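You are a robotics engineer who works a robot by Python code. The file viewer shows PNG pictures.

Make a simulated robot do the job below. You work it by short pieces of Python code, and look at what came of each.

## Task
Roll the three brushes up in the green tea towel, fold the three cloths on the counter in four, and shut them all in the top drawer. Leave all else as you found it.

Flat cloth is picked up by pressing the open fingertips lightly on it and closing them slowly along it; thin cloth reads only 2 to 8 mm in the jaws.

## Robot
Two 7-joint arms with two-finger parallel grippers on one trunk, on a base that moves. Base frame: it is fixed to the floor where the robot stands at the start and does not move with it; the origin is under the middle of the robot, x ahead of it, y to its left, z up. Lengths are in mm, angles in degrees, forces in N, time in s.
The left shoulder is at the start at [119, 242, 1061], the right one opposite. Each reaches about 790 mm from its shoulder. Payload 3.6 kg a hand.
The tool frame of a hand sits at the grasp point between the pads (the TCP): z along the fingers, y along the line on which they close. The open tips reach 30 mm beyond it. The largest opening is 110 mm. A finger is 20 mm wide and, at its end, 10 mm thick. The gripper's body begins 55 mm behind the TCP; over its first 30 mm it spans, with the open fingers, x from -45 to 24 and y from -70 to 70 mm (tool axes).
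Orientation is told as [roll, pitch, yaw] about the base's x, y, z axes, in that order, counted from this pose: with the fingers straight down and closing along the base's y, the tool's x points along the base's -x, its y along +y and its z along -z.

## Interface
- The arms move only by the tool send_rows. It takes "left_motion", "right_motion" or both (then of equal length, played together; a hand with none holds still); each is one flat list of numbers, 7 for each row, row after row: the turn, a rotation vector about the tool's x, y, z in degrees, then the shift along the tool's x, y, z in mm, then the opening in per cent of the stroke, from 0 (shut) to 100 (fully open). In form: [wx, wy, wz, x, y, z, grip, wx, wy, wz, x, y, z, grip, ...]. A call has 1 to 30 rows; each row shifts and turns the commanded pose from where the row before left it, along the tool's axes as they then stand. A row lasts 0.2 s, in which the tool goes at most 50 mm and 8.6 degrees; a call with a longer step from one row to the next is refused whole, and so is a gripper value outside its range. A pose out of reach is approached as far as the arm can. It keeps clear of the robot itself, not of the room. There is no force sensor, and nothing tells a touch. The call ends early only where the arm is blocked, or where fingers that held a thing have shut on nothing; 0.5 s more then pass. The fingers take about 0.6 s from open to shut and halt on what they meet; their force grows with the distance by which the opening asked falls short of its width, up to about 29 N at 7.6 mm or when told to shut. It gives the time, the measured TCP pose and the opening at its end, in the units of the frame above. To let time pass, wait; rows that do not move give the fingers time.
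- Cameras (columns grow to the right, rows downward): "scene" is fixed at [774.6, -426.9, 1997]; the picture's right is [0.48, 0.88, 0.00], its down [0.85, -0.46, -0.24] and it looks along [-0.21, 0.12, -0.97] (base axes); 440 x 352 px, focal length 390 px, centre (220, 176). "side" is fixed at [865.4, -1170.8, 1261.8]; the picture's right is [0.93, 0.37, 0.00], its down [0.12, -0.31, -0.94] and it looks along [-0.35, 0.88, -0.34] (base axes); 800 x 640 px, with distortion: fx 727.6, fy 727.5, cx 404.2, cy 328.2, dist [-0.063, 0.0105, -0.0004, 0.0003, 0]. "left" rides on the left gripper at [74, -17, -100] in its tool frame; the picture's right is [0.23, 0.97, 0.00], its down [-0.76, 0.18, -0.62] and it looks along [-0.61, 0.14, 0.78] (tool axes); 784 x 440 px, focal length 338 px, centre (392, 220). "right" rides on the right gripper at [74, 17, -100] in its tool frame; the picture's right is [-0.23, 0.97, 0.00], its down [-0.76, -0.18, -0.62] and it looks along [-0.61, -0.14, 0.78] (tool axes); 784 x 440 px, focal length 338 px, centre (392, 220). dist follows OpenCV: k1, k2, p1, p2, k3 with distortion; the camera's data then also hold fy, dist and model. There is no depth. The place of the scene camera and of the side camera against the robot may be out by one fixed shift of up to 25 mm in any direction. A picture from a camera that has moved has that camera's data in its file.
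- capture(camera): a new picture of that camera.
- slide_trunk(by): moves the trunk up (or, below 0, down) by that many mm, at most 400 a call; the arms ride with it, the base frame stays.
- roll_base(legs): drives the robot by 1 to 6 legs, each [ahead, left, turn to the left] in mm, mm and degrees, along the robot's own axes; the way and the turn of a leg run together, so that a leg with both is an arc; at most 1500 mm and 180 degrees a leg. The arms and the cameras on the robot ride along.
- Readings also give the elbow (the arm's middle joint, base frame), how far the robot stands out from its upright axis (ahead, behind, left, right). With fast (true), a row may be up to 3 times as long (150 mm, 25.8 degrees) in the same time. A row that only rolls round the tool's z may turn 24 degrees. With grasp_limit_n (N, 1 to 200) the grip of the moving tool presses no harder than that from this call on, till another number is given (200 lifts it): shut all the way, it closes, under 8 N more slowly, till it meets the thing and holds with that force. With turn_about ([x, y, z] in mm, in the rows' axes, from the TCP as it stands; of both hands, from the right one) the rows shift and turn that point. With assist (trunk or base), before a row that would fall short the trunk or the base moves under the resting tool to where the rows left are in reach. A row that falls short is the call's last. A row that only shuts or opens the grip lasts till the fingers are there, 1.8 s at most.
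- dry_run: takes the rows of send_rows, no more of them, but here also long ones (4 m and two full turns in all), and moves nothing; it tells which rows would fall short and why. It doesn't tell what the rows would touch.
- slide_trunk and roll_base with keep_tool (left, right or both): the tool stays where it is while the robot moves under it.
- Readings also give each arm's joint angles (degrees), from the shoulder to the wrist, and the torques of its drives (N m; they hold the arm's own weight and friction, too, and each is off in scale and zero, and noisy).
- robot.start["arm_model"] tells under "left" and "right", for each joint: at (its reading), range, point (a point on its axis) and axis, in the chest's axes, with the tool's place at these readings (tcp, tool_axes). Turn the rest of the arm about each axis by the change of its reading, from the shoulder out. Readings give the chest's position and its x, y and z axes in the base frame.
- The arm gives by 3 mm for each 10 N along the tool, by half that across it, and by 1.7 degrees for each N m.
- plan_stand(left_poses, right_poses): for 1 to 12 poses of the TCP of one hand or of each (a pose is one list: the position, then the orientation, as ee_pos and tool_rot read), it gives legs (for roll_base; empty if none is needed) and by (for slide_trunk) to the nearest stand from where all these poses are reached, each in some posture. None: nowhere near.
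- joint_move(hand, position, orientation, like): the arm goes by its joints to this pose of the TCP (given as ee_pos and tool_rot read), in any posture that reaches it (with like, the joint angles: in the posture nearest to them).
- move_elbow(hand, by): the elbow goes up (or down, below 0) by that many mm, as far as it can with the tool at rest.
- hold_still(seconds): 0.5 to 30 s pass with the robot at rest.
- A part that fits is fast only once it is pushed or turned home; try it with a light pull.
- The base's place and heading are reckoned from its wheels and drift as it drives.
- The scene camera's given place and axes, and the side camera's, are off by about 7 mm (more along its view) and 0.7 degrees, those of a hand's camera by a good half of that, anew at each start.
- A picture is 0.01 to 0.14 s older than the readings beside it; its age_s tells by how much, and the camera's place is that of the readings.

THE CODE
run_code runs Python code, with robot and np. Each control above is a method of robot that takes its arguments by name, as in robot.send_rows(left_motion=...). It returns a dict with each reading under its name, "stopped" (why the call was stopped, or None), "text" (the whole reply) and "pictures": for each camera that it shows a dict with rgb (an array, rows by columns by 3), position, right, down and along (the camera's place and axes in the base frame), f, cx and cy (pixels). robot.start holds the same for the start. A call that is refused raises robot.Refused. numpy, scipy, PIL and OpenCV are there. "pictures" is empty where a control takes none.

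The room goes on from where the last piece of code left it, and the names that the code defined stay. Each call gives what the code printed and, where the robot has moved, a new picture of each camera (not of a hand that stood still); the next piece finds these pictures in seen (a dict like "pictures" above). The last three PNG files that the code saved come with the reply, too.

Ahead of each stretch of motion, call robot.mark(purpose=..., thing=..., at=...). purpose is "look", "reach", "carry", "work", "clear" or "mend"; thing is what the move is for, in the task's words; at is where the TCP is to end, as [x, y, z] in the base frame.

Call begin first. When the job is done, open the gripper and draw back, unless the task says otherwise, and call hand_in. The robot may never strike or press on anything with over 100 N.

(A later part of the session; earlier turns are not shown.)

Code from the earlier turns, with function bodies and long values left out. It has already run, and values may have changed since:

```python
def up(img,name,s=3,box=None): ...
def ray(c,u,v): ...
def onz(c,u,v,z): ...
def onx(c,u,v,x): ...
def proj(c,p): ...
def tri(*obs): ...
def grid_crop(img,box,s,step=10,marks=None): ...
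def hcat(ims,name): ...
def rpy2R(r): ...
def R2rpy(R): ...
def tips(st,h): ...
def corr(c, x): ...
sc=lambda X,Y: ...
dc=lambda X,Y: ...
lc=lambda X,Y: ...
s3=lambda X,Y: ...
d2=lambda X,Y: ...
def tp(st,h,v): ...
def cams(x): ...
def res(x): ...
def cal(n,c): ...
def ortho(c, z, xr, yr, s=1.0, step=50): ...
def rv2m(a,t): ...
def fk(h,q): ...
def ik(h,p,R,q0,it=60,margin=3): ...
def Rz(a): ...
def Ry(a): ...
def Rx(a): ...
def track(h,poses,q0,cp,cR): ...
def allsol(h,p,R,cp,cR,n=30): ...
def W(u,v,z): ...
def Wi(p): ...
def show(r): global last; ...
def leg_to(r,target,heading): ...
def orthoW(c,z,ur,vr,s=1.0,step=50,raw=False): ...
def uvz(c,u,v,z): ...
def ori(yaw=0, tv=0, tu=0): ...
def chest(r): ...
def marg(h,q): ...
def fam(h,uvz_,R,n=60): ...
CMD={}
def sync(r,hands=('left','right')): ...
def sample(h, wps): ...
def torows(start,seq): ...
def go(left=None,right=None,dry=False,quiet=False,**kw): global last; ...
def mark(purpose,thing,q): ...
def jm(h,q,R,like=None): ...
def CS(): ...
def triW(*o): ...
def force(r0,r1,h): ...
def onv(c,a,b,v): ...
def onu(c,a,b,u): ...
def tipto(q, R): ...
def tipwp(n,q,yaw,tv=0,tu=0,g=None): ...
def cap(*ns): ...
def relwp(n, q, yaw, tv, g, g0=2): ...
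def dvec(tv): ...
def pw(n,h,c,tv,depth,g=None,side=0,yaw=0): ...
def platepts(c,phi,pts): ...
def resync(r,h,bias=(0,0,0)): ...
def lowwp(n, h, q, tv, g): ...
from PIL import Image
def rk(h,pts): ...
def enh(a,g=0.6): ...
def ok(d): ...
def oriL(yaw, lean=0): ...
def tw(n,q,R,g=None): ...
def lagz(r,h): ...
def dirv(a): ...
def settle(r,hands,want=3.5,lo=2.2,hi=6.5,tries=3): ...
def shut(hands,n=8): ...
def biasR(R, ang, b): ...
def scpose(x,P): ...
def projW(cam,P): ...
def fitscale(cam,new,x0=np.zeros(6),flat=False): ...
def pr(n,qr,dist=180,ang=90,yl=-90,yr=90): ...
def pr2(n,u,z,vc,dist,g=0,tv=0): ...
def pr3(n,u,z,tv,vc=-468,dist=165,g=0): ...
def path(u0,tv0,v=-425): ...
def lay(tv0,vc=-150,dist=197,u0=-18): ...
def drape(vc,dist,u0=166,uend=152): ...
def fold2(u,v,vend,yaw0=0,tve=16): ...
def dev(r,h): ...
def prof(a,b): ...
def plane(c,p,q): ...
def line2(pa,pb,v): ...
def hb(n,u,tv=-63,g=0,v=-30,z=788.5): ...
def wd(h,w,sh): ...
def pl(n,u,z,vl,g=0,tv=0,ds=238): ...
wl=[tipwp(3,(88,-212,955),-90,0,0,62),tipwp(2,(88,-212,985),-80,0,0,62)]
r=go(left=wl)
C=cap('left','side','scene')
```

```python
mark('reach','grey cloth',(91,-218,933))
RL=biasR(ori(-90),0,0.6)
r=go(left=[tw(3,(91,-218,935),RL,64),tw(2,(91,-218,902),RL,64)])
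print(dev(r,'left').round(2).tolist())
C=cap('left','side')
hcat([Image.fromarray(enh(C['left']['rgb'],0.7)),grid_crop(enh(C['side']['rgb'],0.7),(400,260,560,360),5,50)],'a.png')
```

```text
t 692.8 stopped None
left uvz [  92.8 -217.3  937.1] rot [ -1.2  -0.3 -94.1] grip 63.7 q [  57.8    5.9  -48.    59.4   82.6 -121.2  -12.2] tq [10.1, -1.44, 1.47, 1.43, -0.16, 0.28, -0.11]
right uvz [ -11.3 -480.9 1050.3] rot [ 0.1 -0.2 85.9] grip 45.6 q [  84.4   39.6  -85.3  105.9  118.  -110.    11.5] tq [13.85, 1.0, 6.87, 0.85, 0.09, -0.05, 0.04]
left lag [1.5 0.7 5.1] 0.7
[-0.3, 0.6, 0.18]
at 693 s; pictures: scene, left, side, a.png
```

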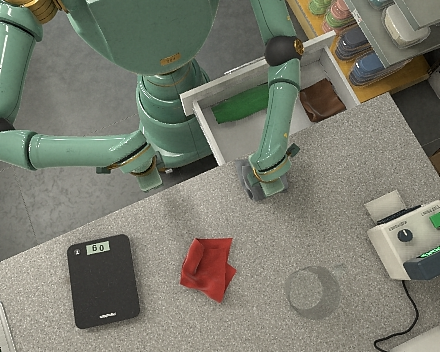

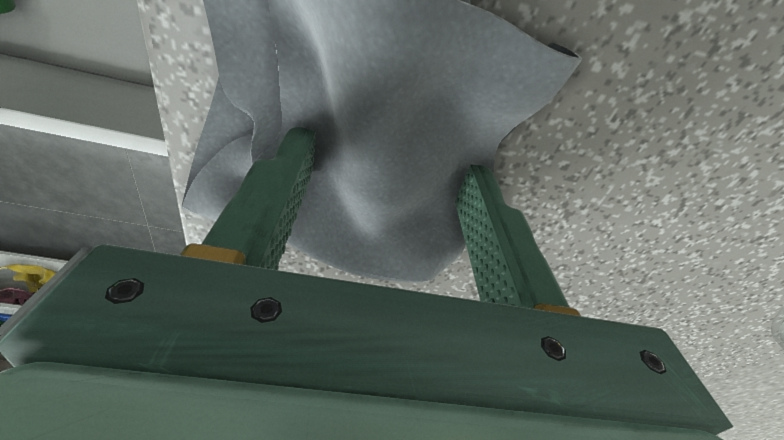

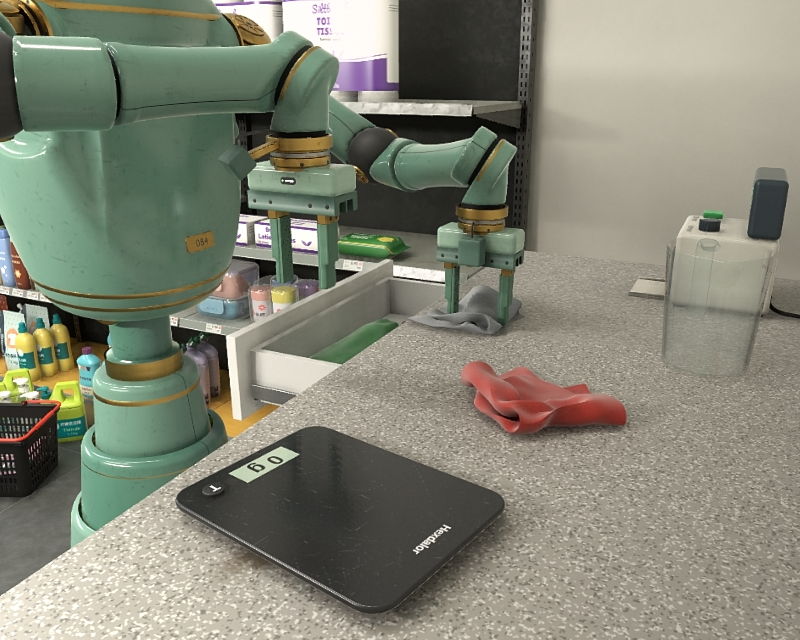

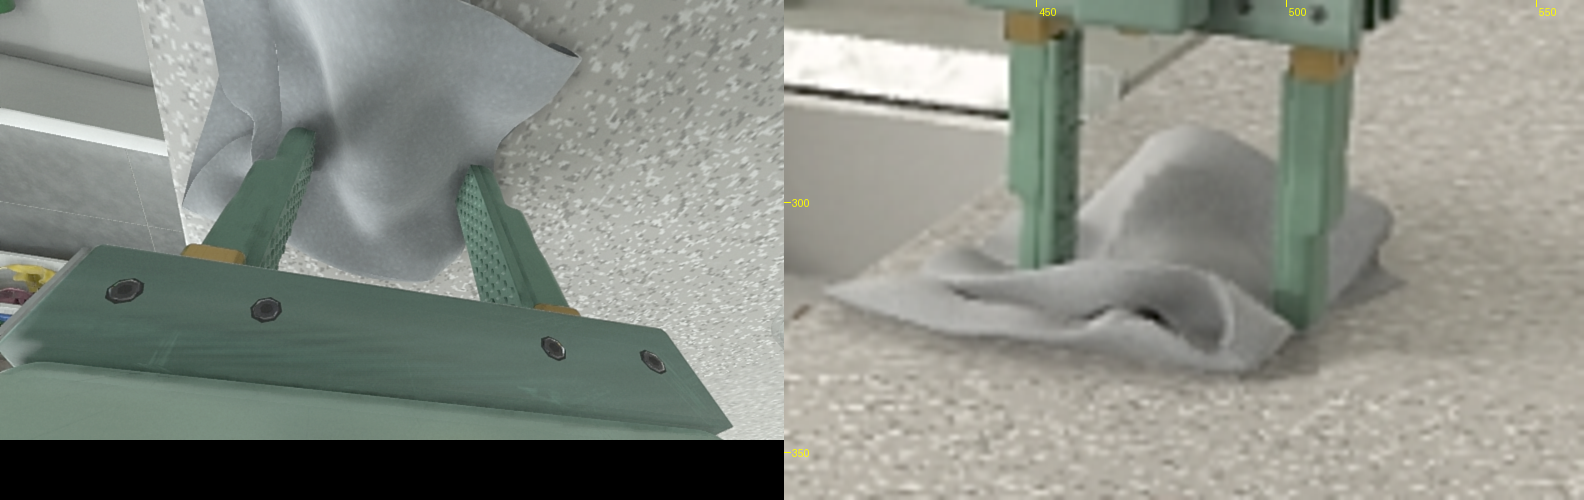

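```python
RL=biasR(ori(-90),0,1.5)
r=go(left=[tw(1,(91,-218,901.5),RL,64),tw(6,(76,-218,901.5),RL,34)])
print(dev(r,'left').round(2).tolist())
C=cap('left','side')
hcat([Image.fromarray(enh(C['left']['rgb'],0.7)),grid_crop(enh(C['side']['rgb'],0.7),(400,260,560,360),5,50)],'a.png')
```

```text
t 694.6 stopped None
left uvz [  79.2 -217.7  937.5] rot [ -1.1  -0.4 -94.2] grip 32.7 q [  55.7    7.7  -48.2   65.2   84.6 -123.9   -8.3] tq [7.47, -0.12, 1.33, 0.48, 0.24, -0.15, -0.17]
right uvz [ -11.1 -481.2 1050.3] rot [ 0.1 -0.2 85.9] grip 45.6 q [  84.4   39.6  -85.3  106.   118.  -110.1   11.5] tq [13.77, 0.8, 6.76, 0.83, 0.07, -0.02, 0.02]
left lag [2.4 0.3 6. ] 0.6
[-0.4, -0.4, 0.08]
at 695 s; pictures: scene, left, side, a.png
```

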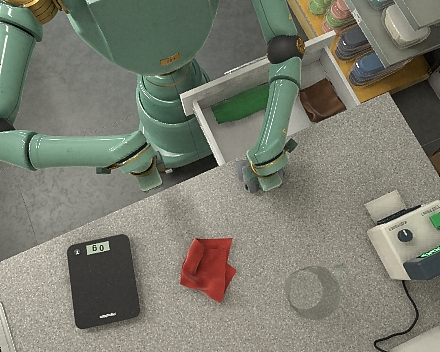

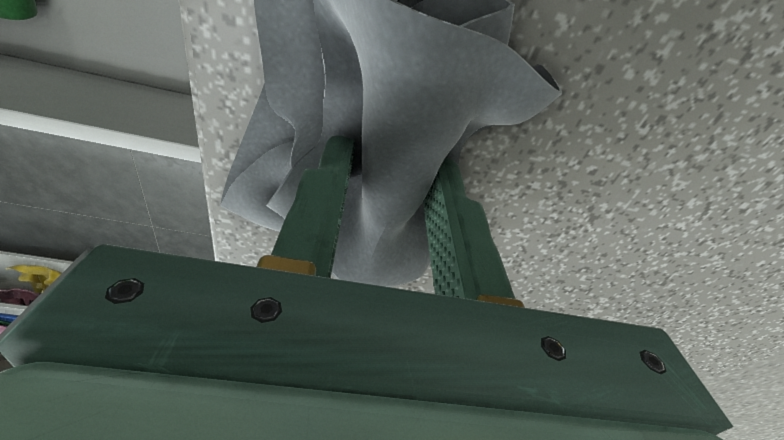

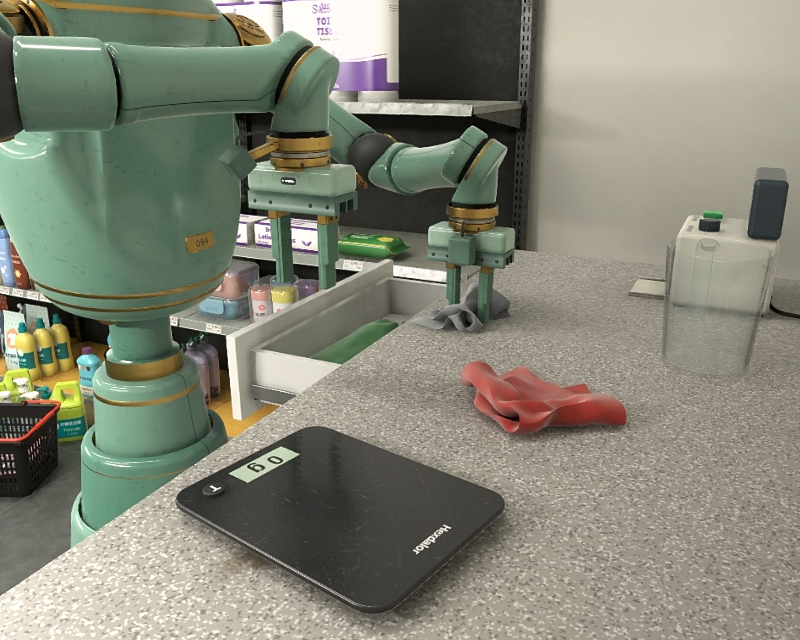

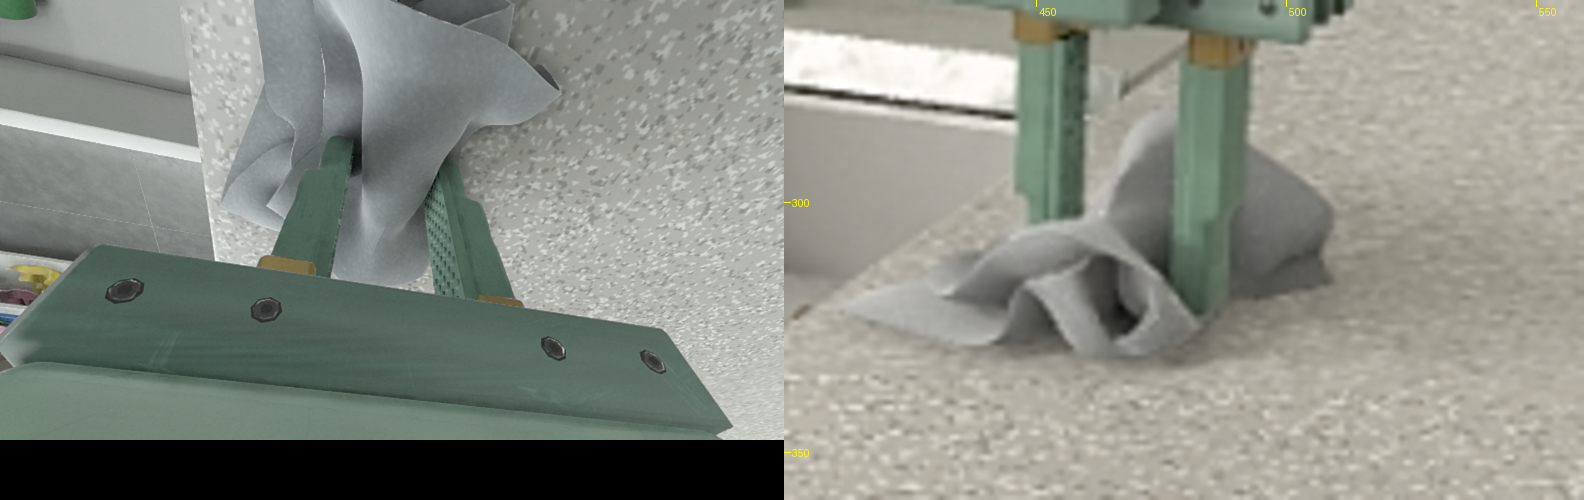

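```python
r=go(left=[tw(4,(66,-218,901.5),RL,12),(2,None,None,0),(2,None,None,0)])
Ca=cap('left','side')
if r['left_grip_width']>7:
    mark('carry','grey cloth',(-85,-42,790))
    r=go(left=[tipwp(2,(67,-218,912),-90,0,0,0),tipwp(3,(67,-218,948),-90,0,0,0)])
C=cap('left','side')
hcat([Image.fromarray(enh(Ca['left']['rgb'],0.7)),grid_crop(enh(Ca['side']['rgb'],0.7),(400,260,560,360),5,50)],'a.png')
hcat([Image.fromarray(enh(C['left']['rgb'],0.7)),grid_crop(enh(C['side']['rgb'],0.7),(400,240,560,340),5,50)],'b.png')
```

```text
t 701.2 stopped None
left uvz [  69.3 -218.   937.7] rot [ -1.3  -0.3 -94.2] grip 8.1 q [  54.5    8.8  -48.6   68.6   86.  -125.8   -5.5] tq [7.05, 0.25, 1.05, 0.85, 0.33, -0.17, -0.11]
right uvz [ -11.1 -481.2 1050.4] rot [ 0.1 -0.2 85.9] grip 45.6 q [  84.4   39.6  -85.3  106.   118.  -110.1   11.5] tq [13.74, 1.1, 7.01, 0.94, 0.02, 0.04, 0.02]
left lag [ 2.5 -0.   6.2] 0.4
t 702.6 stopped None
left uvz [  67.8 -216.3  978. ] rot [  0.    0.1 -93.7] grip 7.0 q [  57.1   10.9  -49.1   75.    94.1 -133.7    3.7] tq [15.15, -0.91, 4.31, 3.44, 0.06, -0.03, -0.17]
right uvz [ -10.4 -480.9 1050.3] rot [ 0.1 -0.2 85.9] grip 45.6 q [  84.5   39.7  -85.3  106.   118.1 -110.1   11.5] tq [13.53, 0.75, 6.95, 1.22, 0.04, 0.04, 0.03]
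left lag [0.8 1.7 0. ] 0.6
at 703 s; pictures: scene, left, side, a.png, b.png
```

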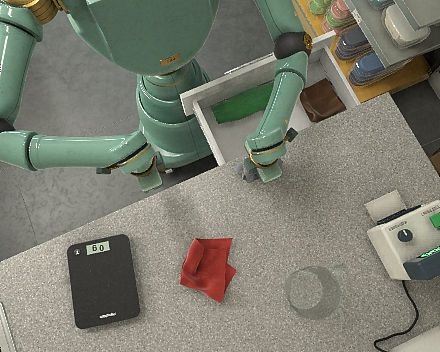

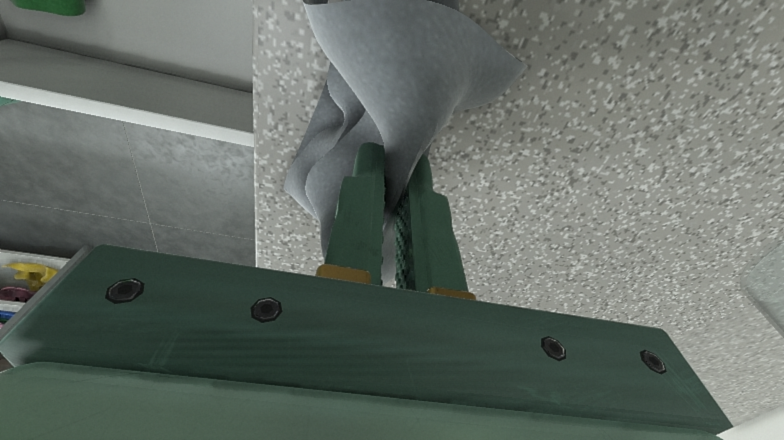

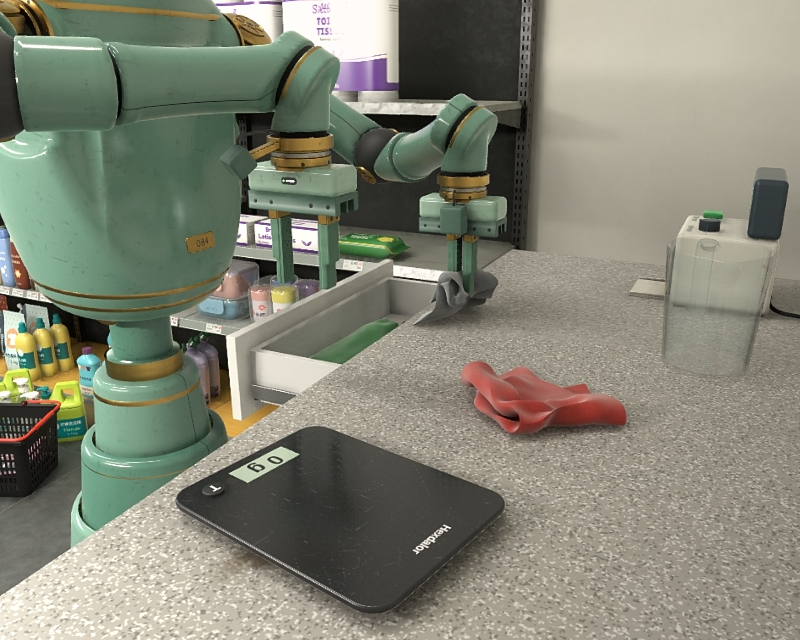

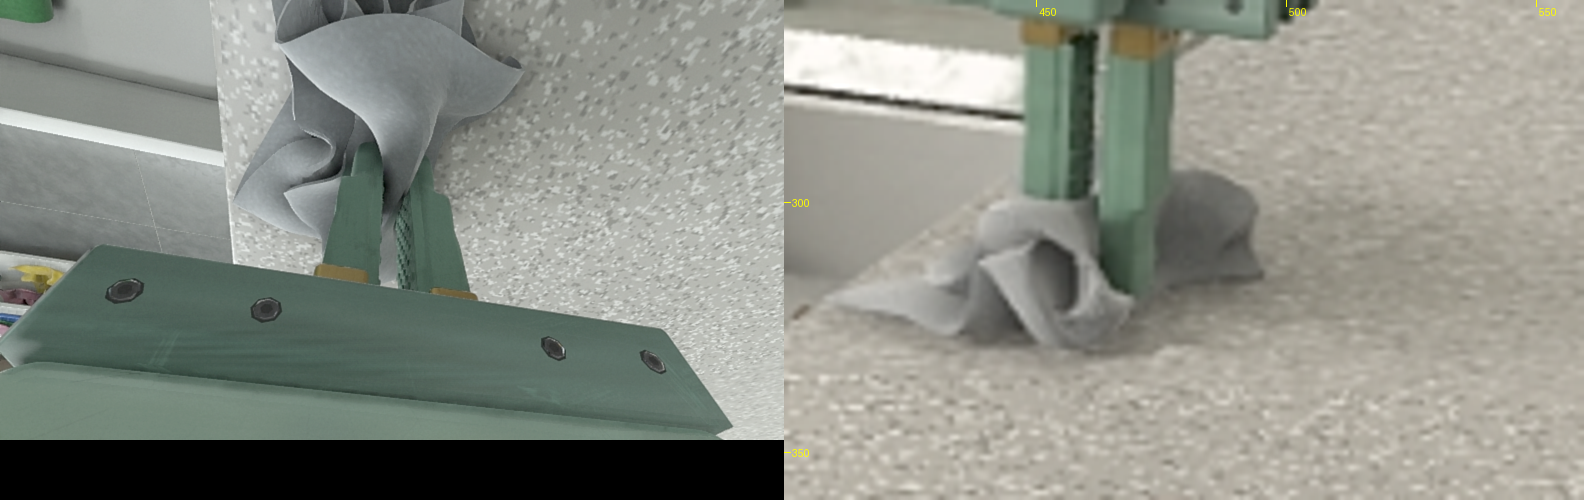

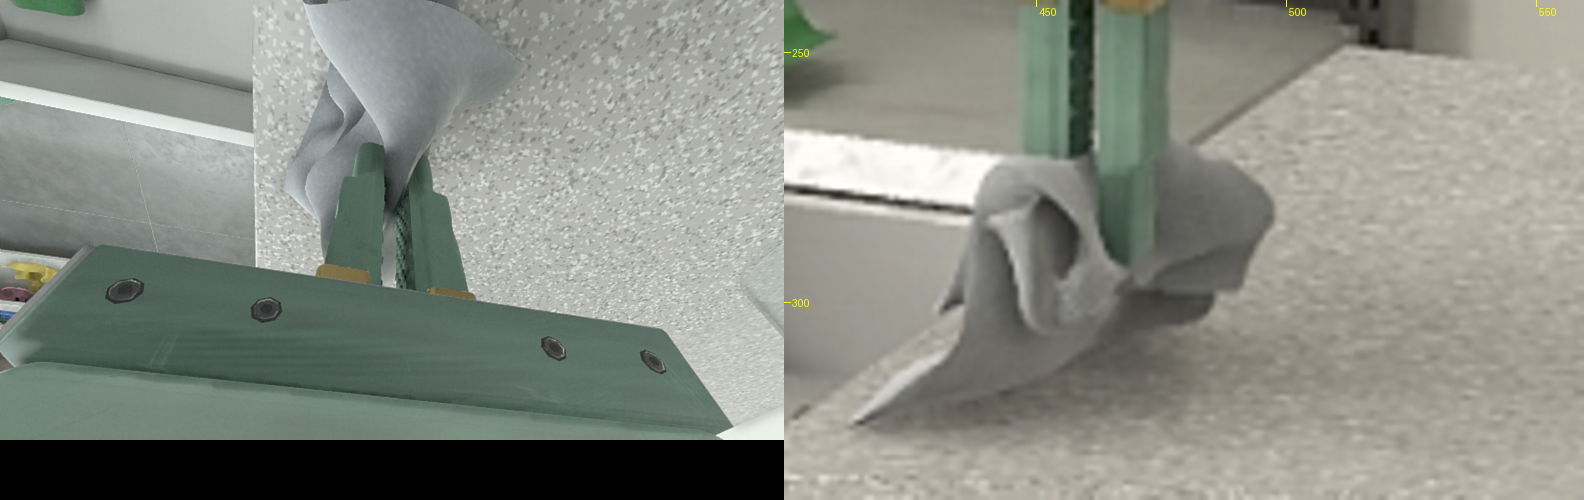

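```python
wl=[tipwp(3,(55,-205,990),-80,0,0,0)]
w2=[tipwp(7,(-55,-130,985),-25,0,0,0),tipwp(4,(-84,-95,900),0,0,0,0),tipwp(3,(-84,-90,820),0,0,0,0)]
w3=[tipwp(3,(-84,-58,790),0,0,0,0),tipwp(2,(-84,-46,772),0,0,0,0),tipwp(2,(-84,-49,756),0,0,0,0),tipwp(4,(-84,-22,756),0,0,0,62)]
d=go(left=wl+w2+w3,dry=True)
if ok(d):
    r=go(left=wl)
    C=cap('left','side')
    hcat([Image.fromarray(enh(C['left']['rgb'],0.7)),grid_crop(enh(C['side']['rgb'],0.7),(380,210,540,340),5,50)],'b.png')
```

```text
left rows 28 max turn 7.9 max step 29.0
every row is in reach
t 703.6 stopped None
left uvz [  55.7 -203.2 1019.7] rot [  0.1  -0.3 -84.1] grip 7.0 q [  61.3   16.4  -52.2   83.   107.1 -139.7   23.2] tq [14.72, -0.95, 5.34, 2.87, 0.08, -0.04, -0.13]
right uvz [ -10.5 -480.9 1050.2] rot [ 0.1 -0.2 85.9] grip 45.6 q [  84.4   39.6  -85.3  106.   118.1 -110.1   11.5] tq [14.02, 0.54, 7.05, 1.09, 0.05, 0.04, 0.04]
left lag [ 0.7  1.8 -0.3] 0.4
at 704 s; pictures: scene, left, side, b.png
```

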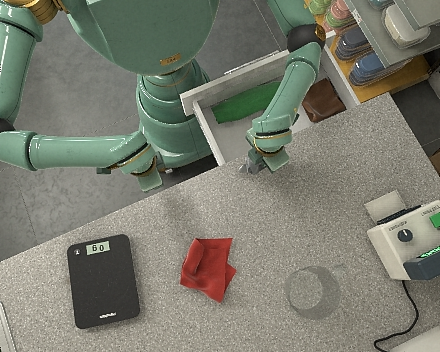

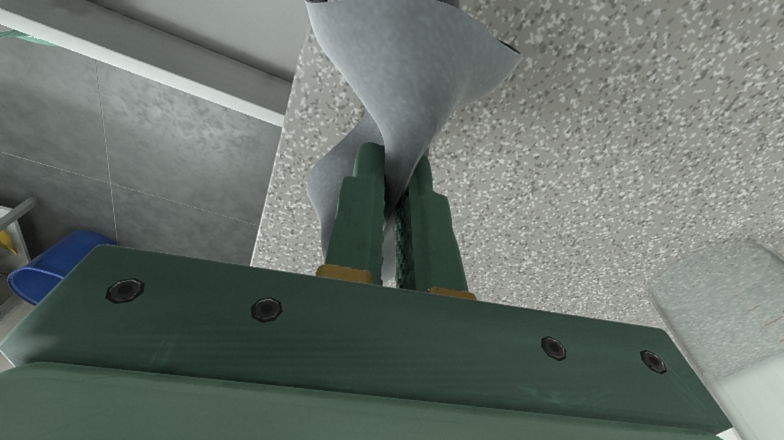

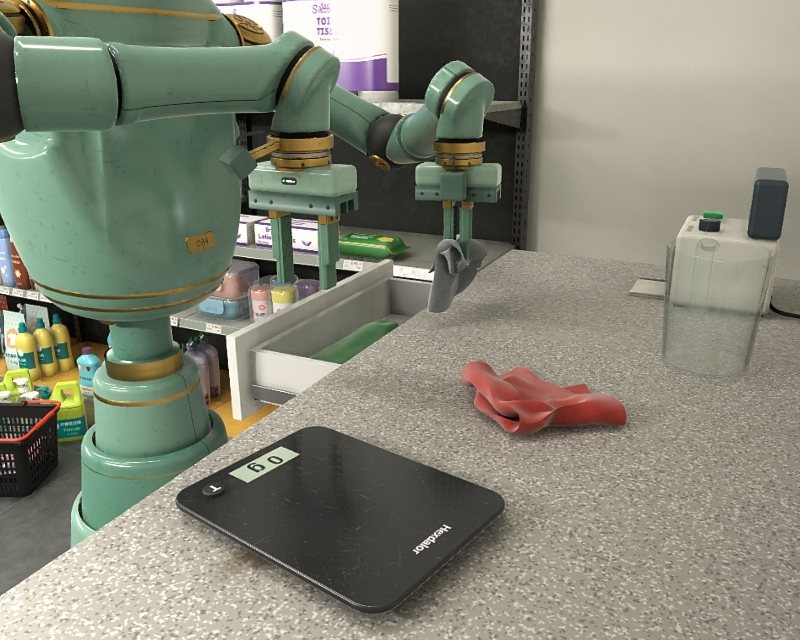

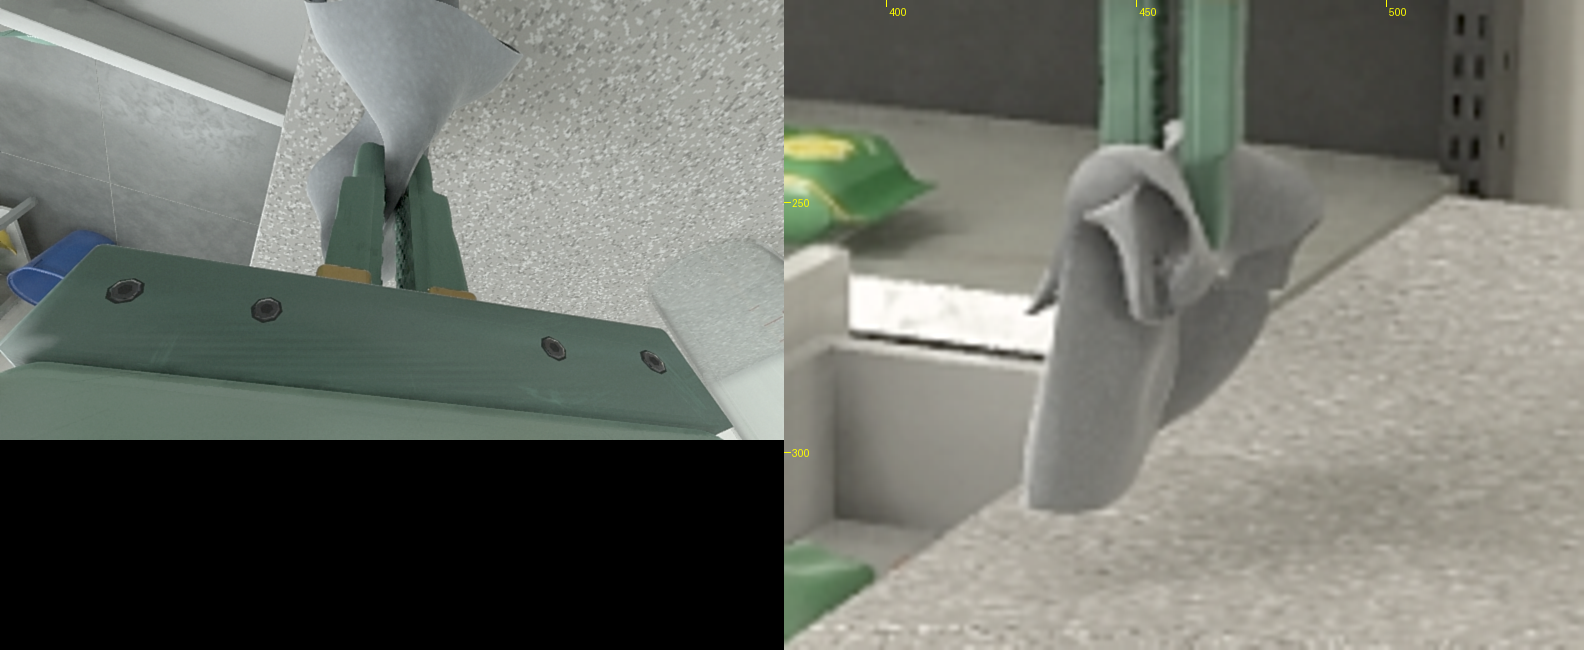

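```python
mark('carry','grey cloth',(-84,-44,790))
w2=[tipwp(7,(-60,-170,995),-28,0,0,0),tipwp(4,(-84,-160,910),0,0,0,0),tipwp(3,(-84,-150,842),0,0,0,0)]
w3=[tipwp(3,(-84,-105,808),0,0,0,0),tipwp(3,(-84,-56,783),0,0,0,0),tipwp(2,(-84,-38,770),0,0,0,0)]
d=go(left=w2+w3,dry=True)
if ok(d):
    r=go(left=w2+w3)
    C=cap('left','side','scene','right')
    hcat([Image.fromarray(enh(C['left']['rgb'],0.7)),grid_crop(enh(C['scene']['rgb'],0.8),(200,60,340,170),6,50)],'a.png')
    Image.fromarray(enh(C['right']['rgb'],0.7)).save('b.png')
```

```text
left rows 22 max turn 7.4 max step 26.6
every row is in reach
t 708.9 stopped None
left uvz [-84.2 -37.7 800.1] rot [-0.1 -0.1 -4. ] grip 7.0 q [ 31.5  47.4 -60.7  97.5  74.3 -88.6  71. ] tq [8.09, 6.22, 4.92, 2.78, -0.03, -0.05, -0.05]
right uvz [ -10.6 -480.9 1050.2] rot [ 0.1 -0.2 85.9] grip 45.6 q [  84.4   39.6  -85.3  106.   118.  -110.1   11.5] tq [13.69, 0.61, 6.99, 0.83, 0.04, 0.01, 0.04]
left lag [-0.2  0.3  0.1] 0.3
at 709 s; pictures: scene, left, side, a.png, b.png
```

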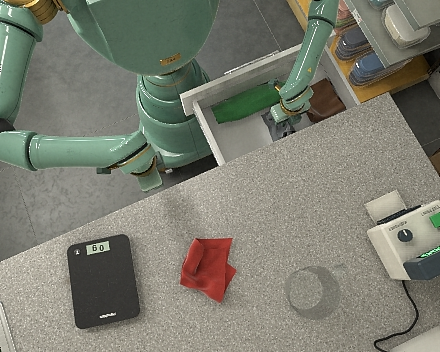

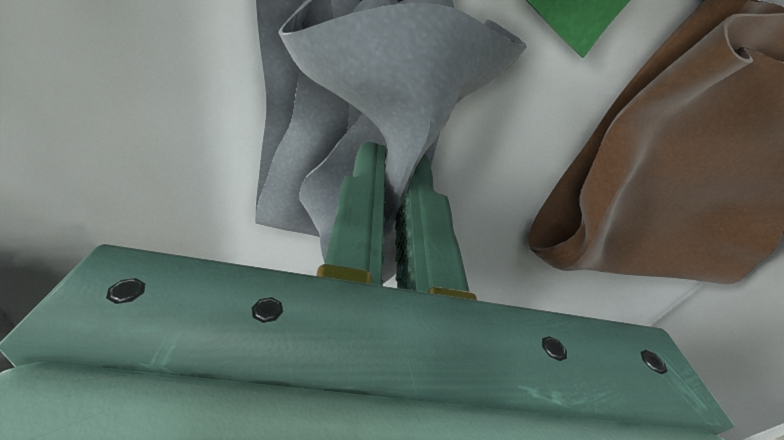

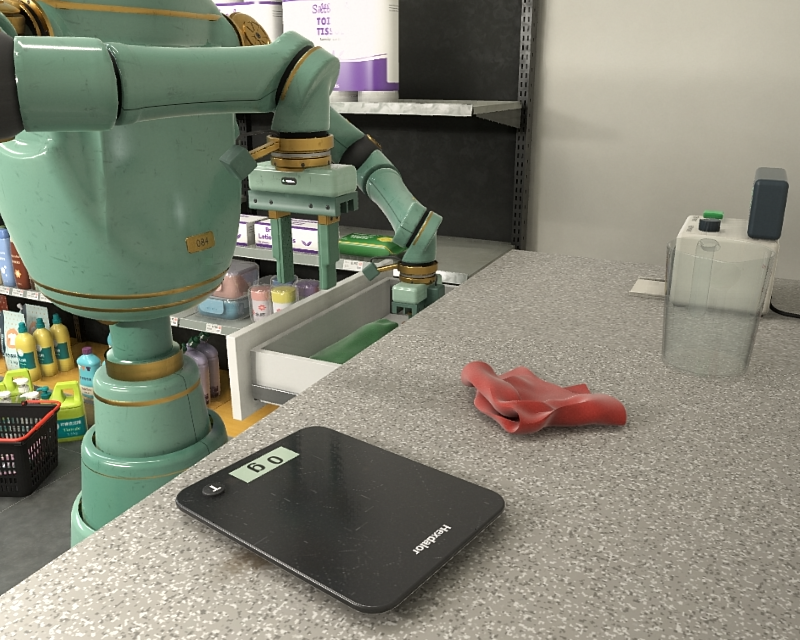

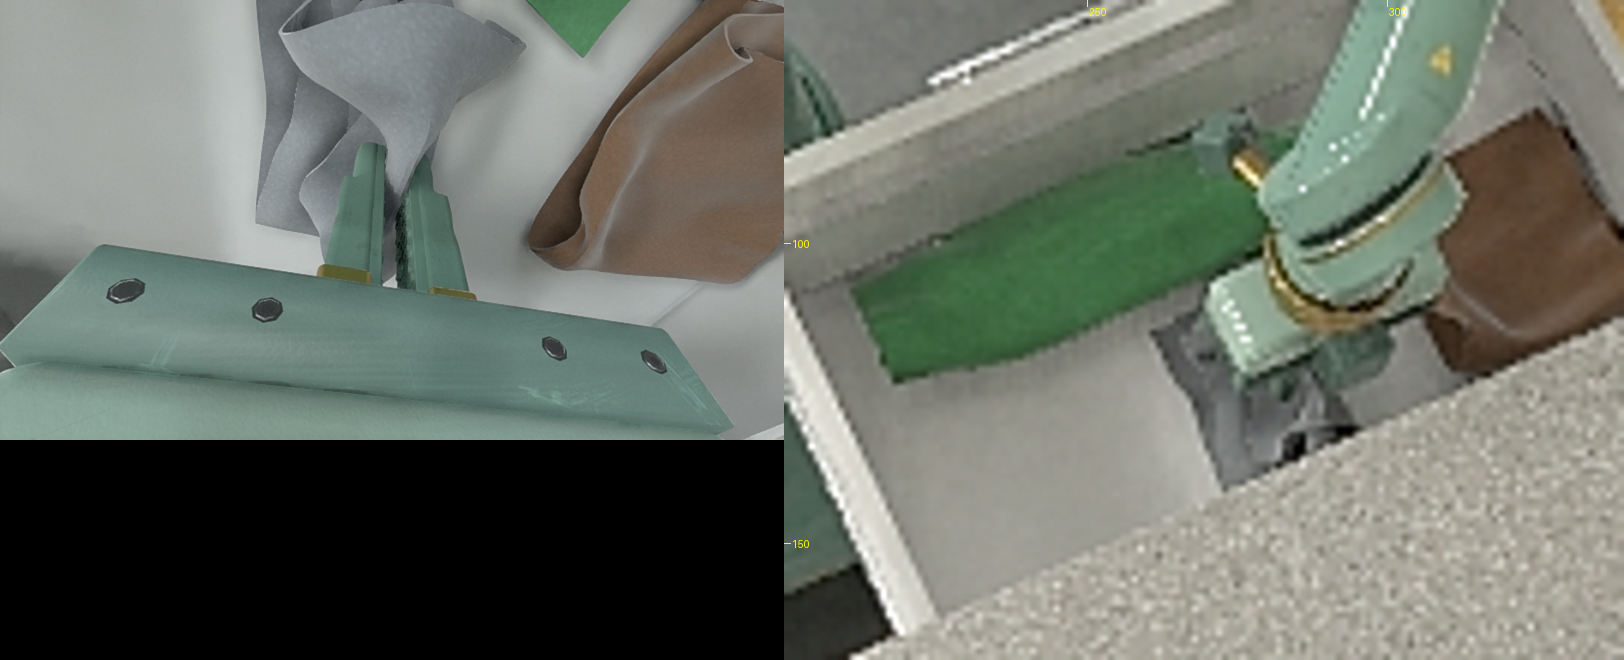

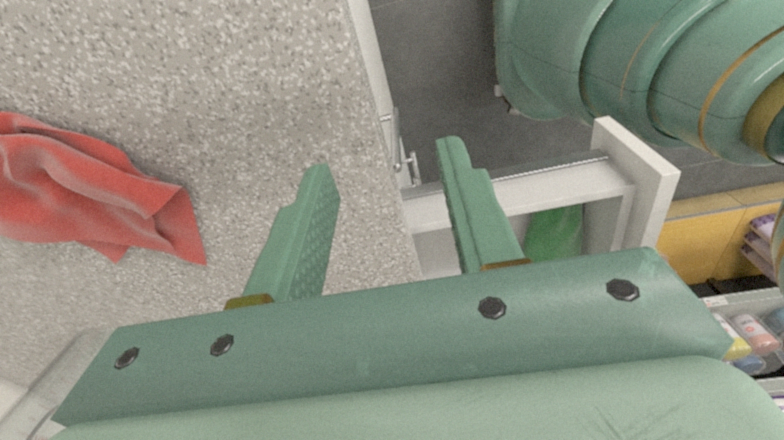

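```python
hcat([orthoW(C['left'],758,(-200,40),(-150,90),3.2,20),orthoW(C['scene'],758,(-200,40),(-150,90),3.2,20)],'a.png')
grid_crop(enh(C['left']['rgb'],0.7),(220,0,560,290),3,20).save('b.png')
```

```text
at 709 s; pictures: a.png, b.png
```

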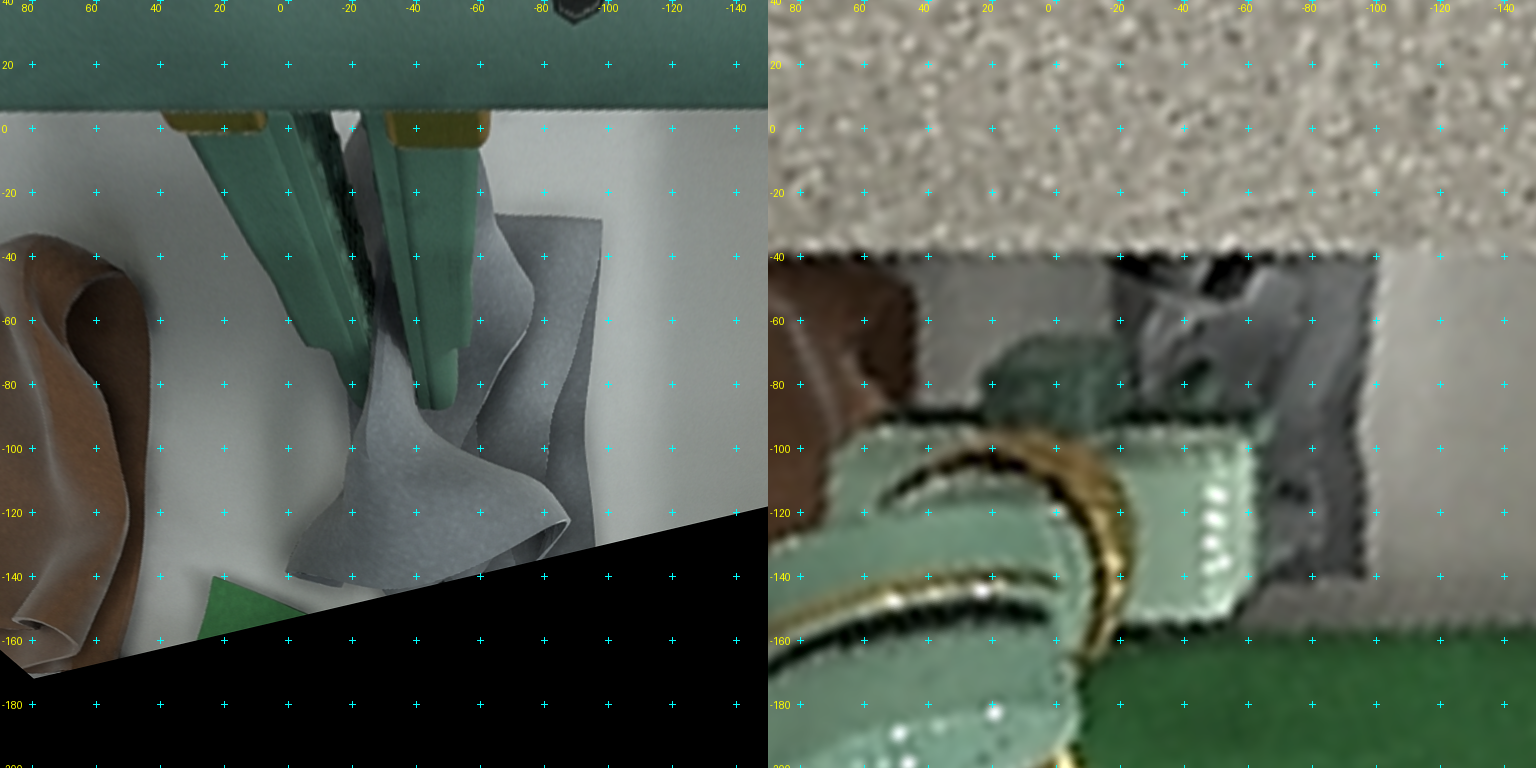

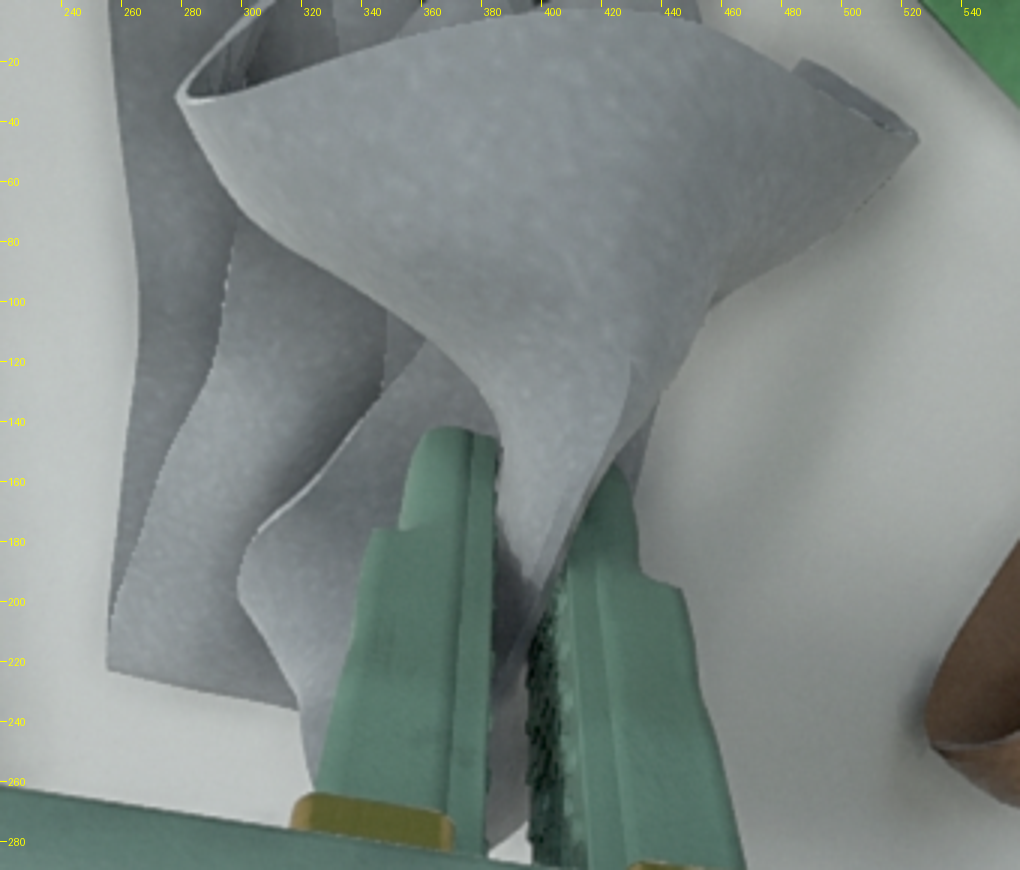

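```python
RL=biasR(ori(0),90,1.2)
r=go(left=[tw(3,(-80,16,767),RL,0),tw(2,(-80,12,758),RL,0),tw(1,(-80,11,755),RL,0)])
r=settle(r,['left'],want=4.5,lo=3.2,hi=6.5)
print(Wi(CMD['left'][0]),dev(r,'left').round(2).tolist())
C=cap('left','scene')
hcat([Image.fromarray(enh(C['left']['rgb'],0.7)),grid_crop(enh(C['scene']['rgb'],0.8),(220,60,360,170),6,50)],'a.png')
```

```text
t 710.4 stopped None
left uvz [-80.2  13.5 788.1] rot [-1.2 -0.2 -4. ] grip 7.0 q [ 29.6  51.5 -58.2  92.   76.  -80.8  59.4] tq [4.98, 4.53, 2.48, 1.41, 0.32, 0.44, -0.16]
right uvz [ -11.1 -481.1 1050.4] rot [ 0.1 -0.2 85.9] grip 45.6 q [  84.4   39.6  -85.3  106.   118.  -110.1   11.5] tq [13.38, 0.38, 7.05, 0.88, -0.02, 0.05, 0.01]
left lag [-0.2  1.9  3.1] 0.3
left lag [-0.1  1.7  4.2] 0.3
[-80.   11.6 783.6] [0.0, -0.2, 0.28]
at 711 s; pictures: scene, left, side, a.png
```

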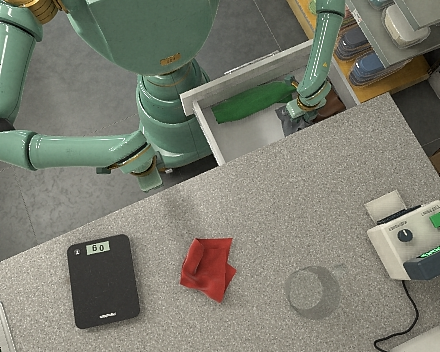

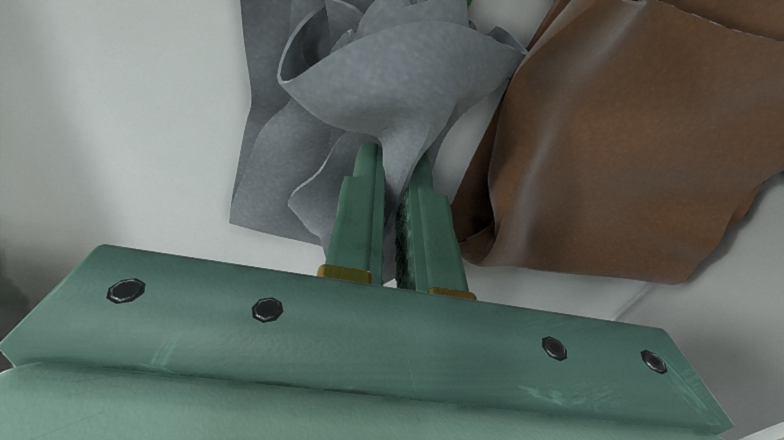

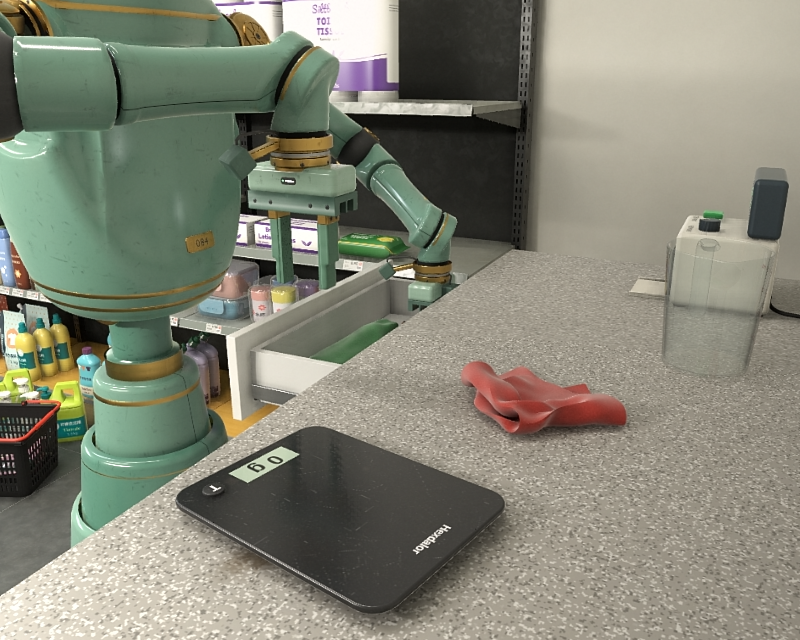

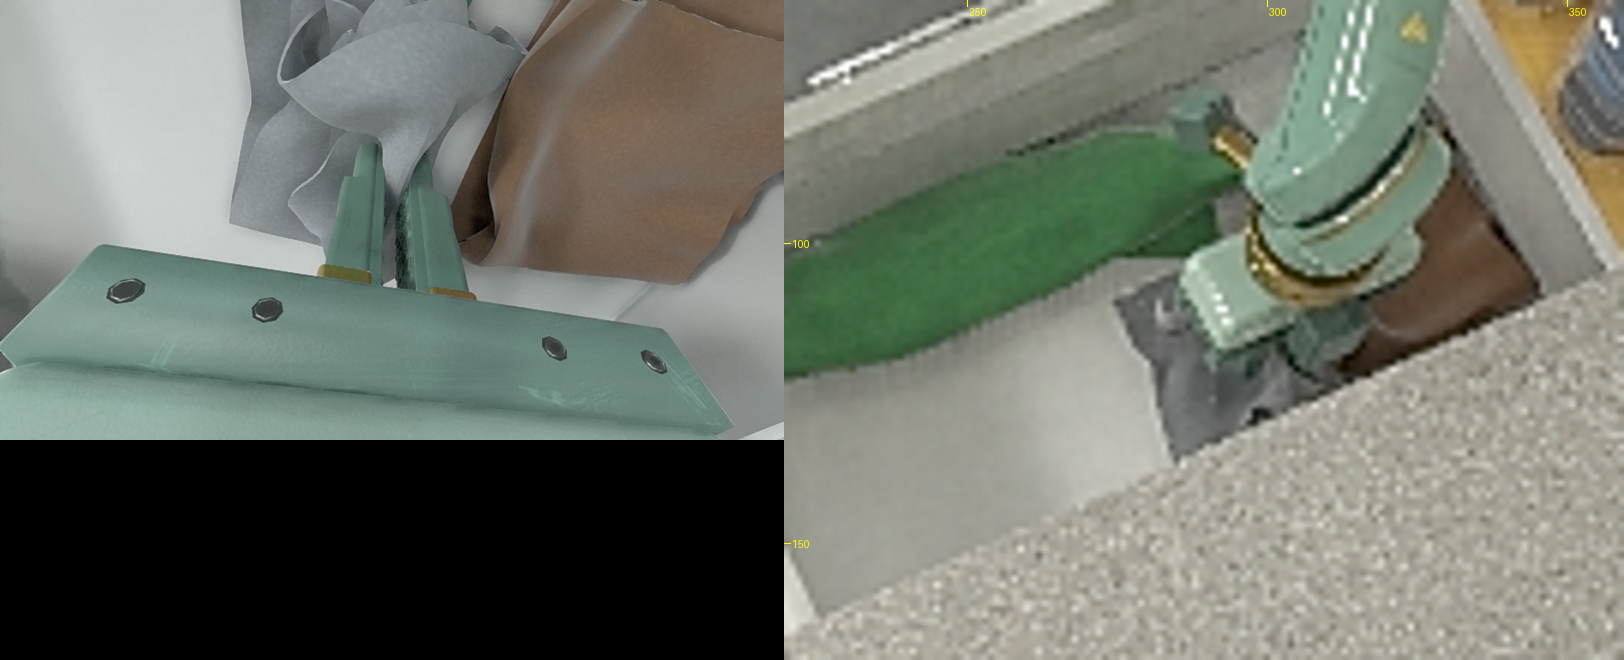

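```python
mark('work','grey cloth',(-80,-15,784))
r=go(left=[tw(1,(-80,10,753.6),RL,12),tw(6,(-80,-8,753.6),RL,48)])
print(dev(r,'left').round(2).tolist())
C=cap('left','scene')
hcat([Image.fromarray(enh(C['left']['rgb'],0.7)),grid_crop(enh(C['scene']['rgb'],0.8),(220,60,360,170),6,50)],'a.png')
```

```text
t 712.9 stopped None
left uvz [-79.9  -5.2 787.6] rot [-1.  -0.3 -4. ] grip 47.0 q [ 30.   49.6 -59.   93.1  74.7 -82.7  62.8] tq [4.86, 3.38, 2.06, 2.12, 0.45, 0.47, -0.1]
right uvz [ -11.  -480.9 1050.3] rot [ 0.1 -0.2 85.9] grip 45.6 q [  84.4   39.6  -85.3  106.   118.  -110.1   11.5] tq [13.8, 0.83, 6.95, 1.21, 0.09, -0.02, 0.05]
left lag [0.1 2.2 4. ] 0.5
[0.2, -0.3, 0.28]
at 713 s; pictures: scene, left, side, a.png
```

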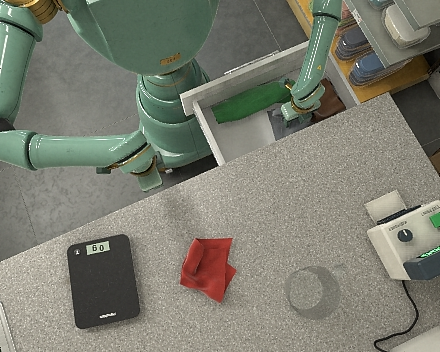

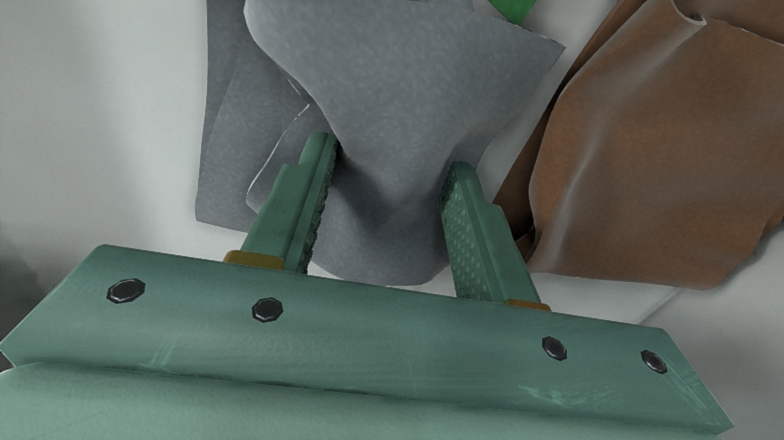

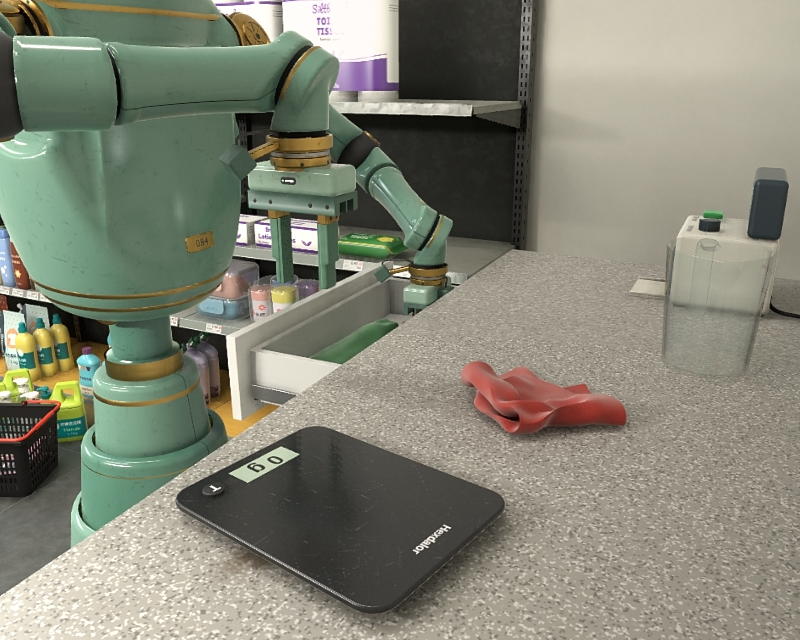

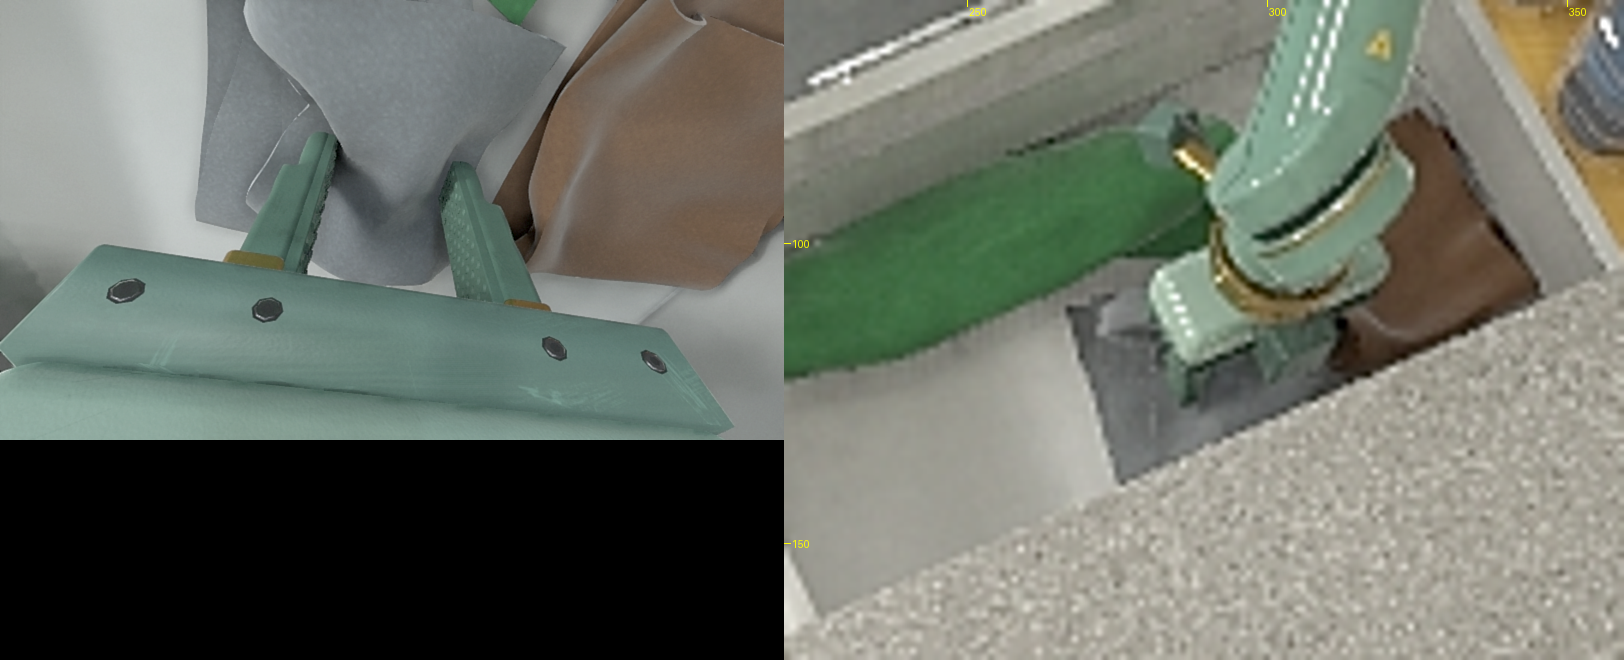

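```python
RL=biasR(ori(0),90,0.95)
r=go(left=[tw(6,(-80,-25,753.6),RL,82)])
print(dev(r,'left').round(2).tolist())
C=cap('left','scene')
hcat([Image.fromarray(enh(C['left']['rgb'],0.7)),grid_crop(enh(C['scene']['rgb'],0.8),(220,60,360,170),6,50)],'a.png')
```

```text
t 714.3 stopped None
left uvz [-79.4 -21.6 787.9] rot [-0.9 -0.3 -3.9] grip 80.7 q [ 30.5  47.8 -59.6  93.7  73.9 -84.4  65.6] tq [4.88, 2.7, 1.88, 1.75, 0.43, 0.47, -0.07]
right uvz [ -11.2 -480.9 1050.5] rot [ 0.1 -0.2 86. ] grip 45.6 q [  84.4   39.6  -85.3  106.   118.  -110.1   11.5] tq [13.85, 0.85, 6.92, 1.0, -0.04, 0.05, 0.02]
left lag [0.6 2.9 4.3] 0.5
[0.05, -0.3, 0.38]
at 714 s; pictures: scene, left, side, a.png
```

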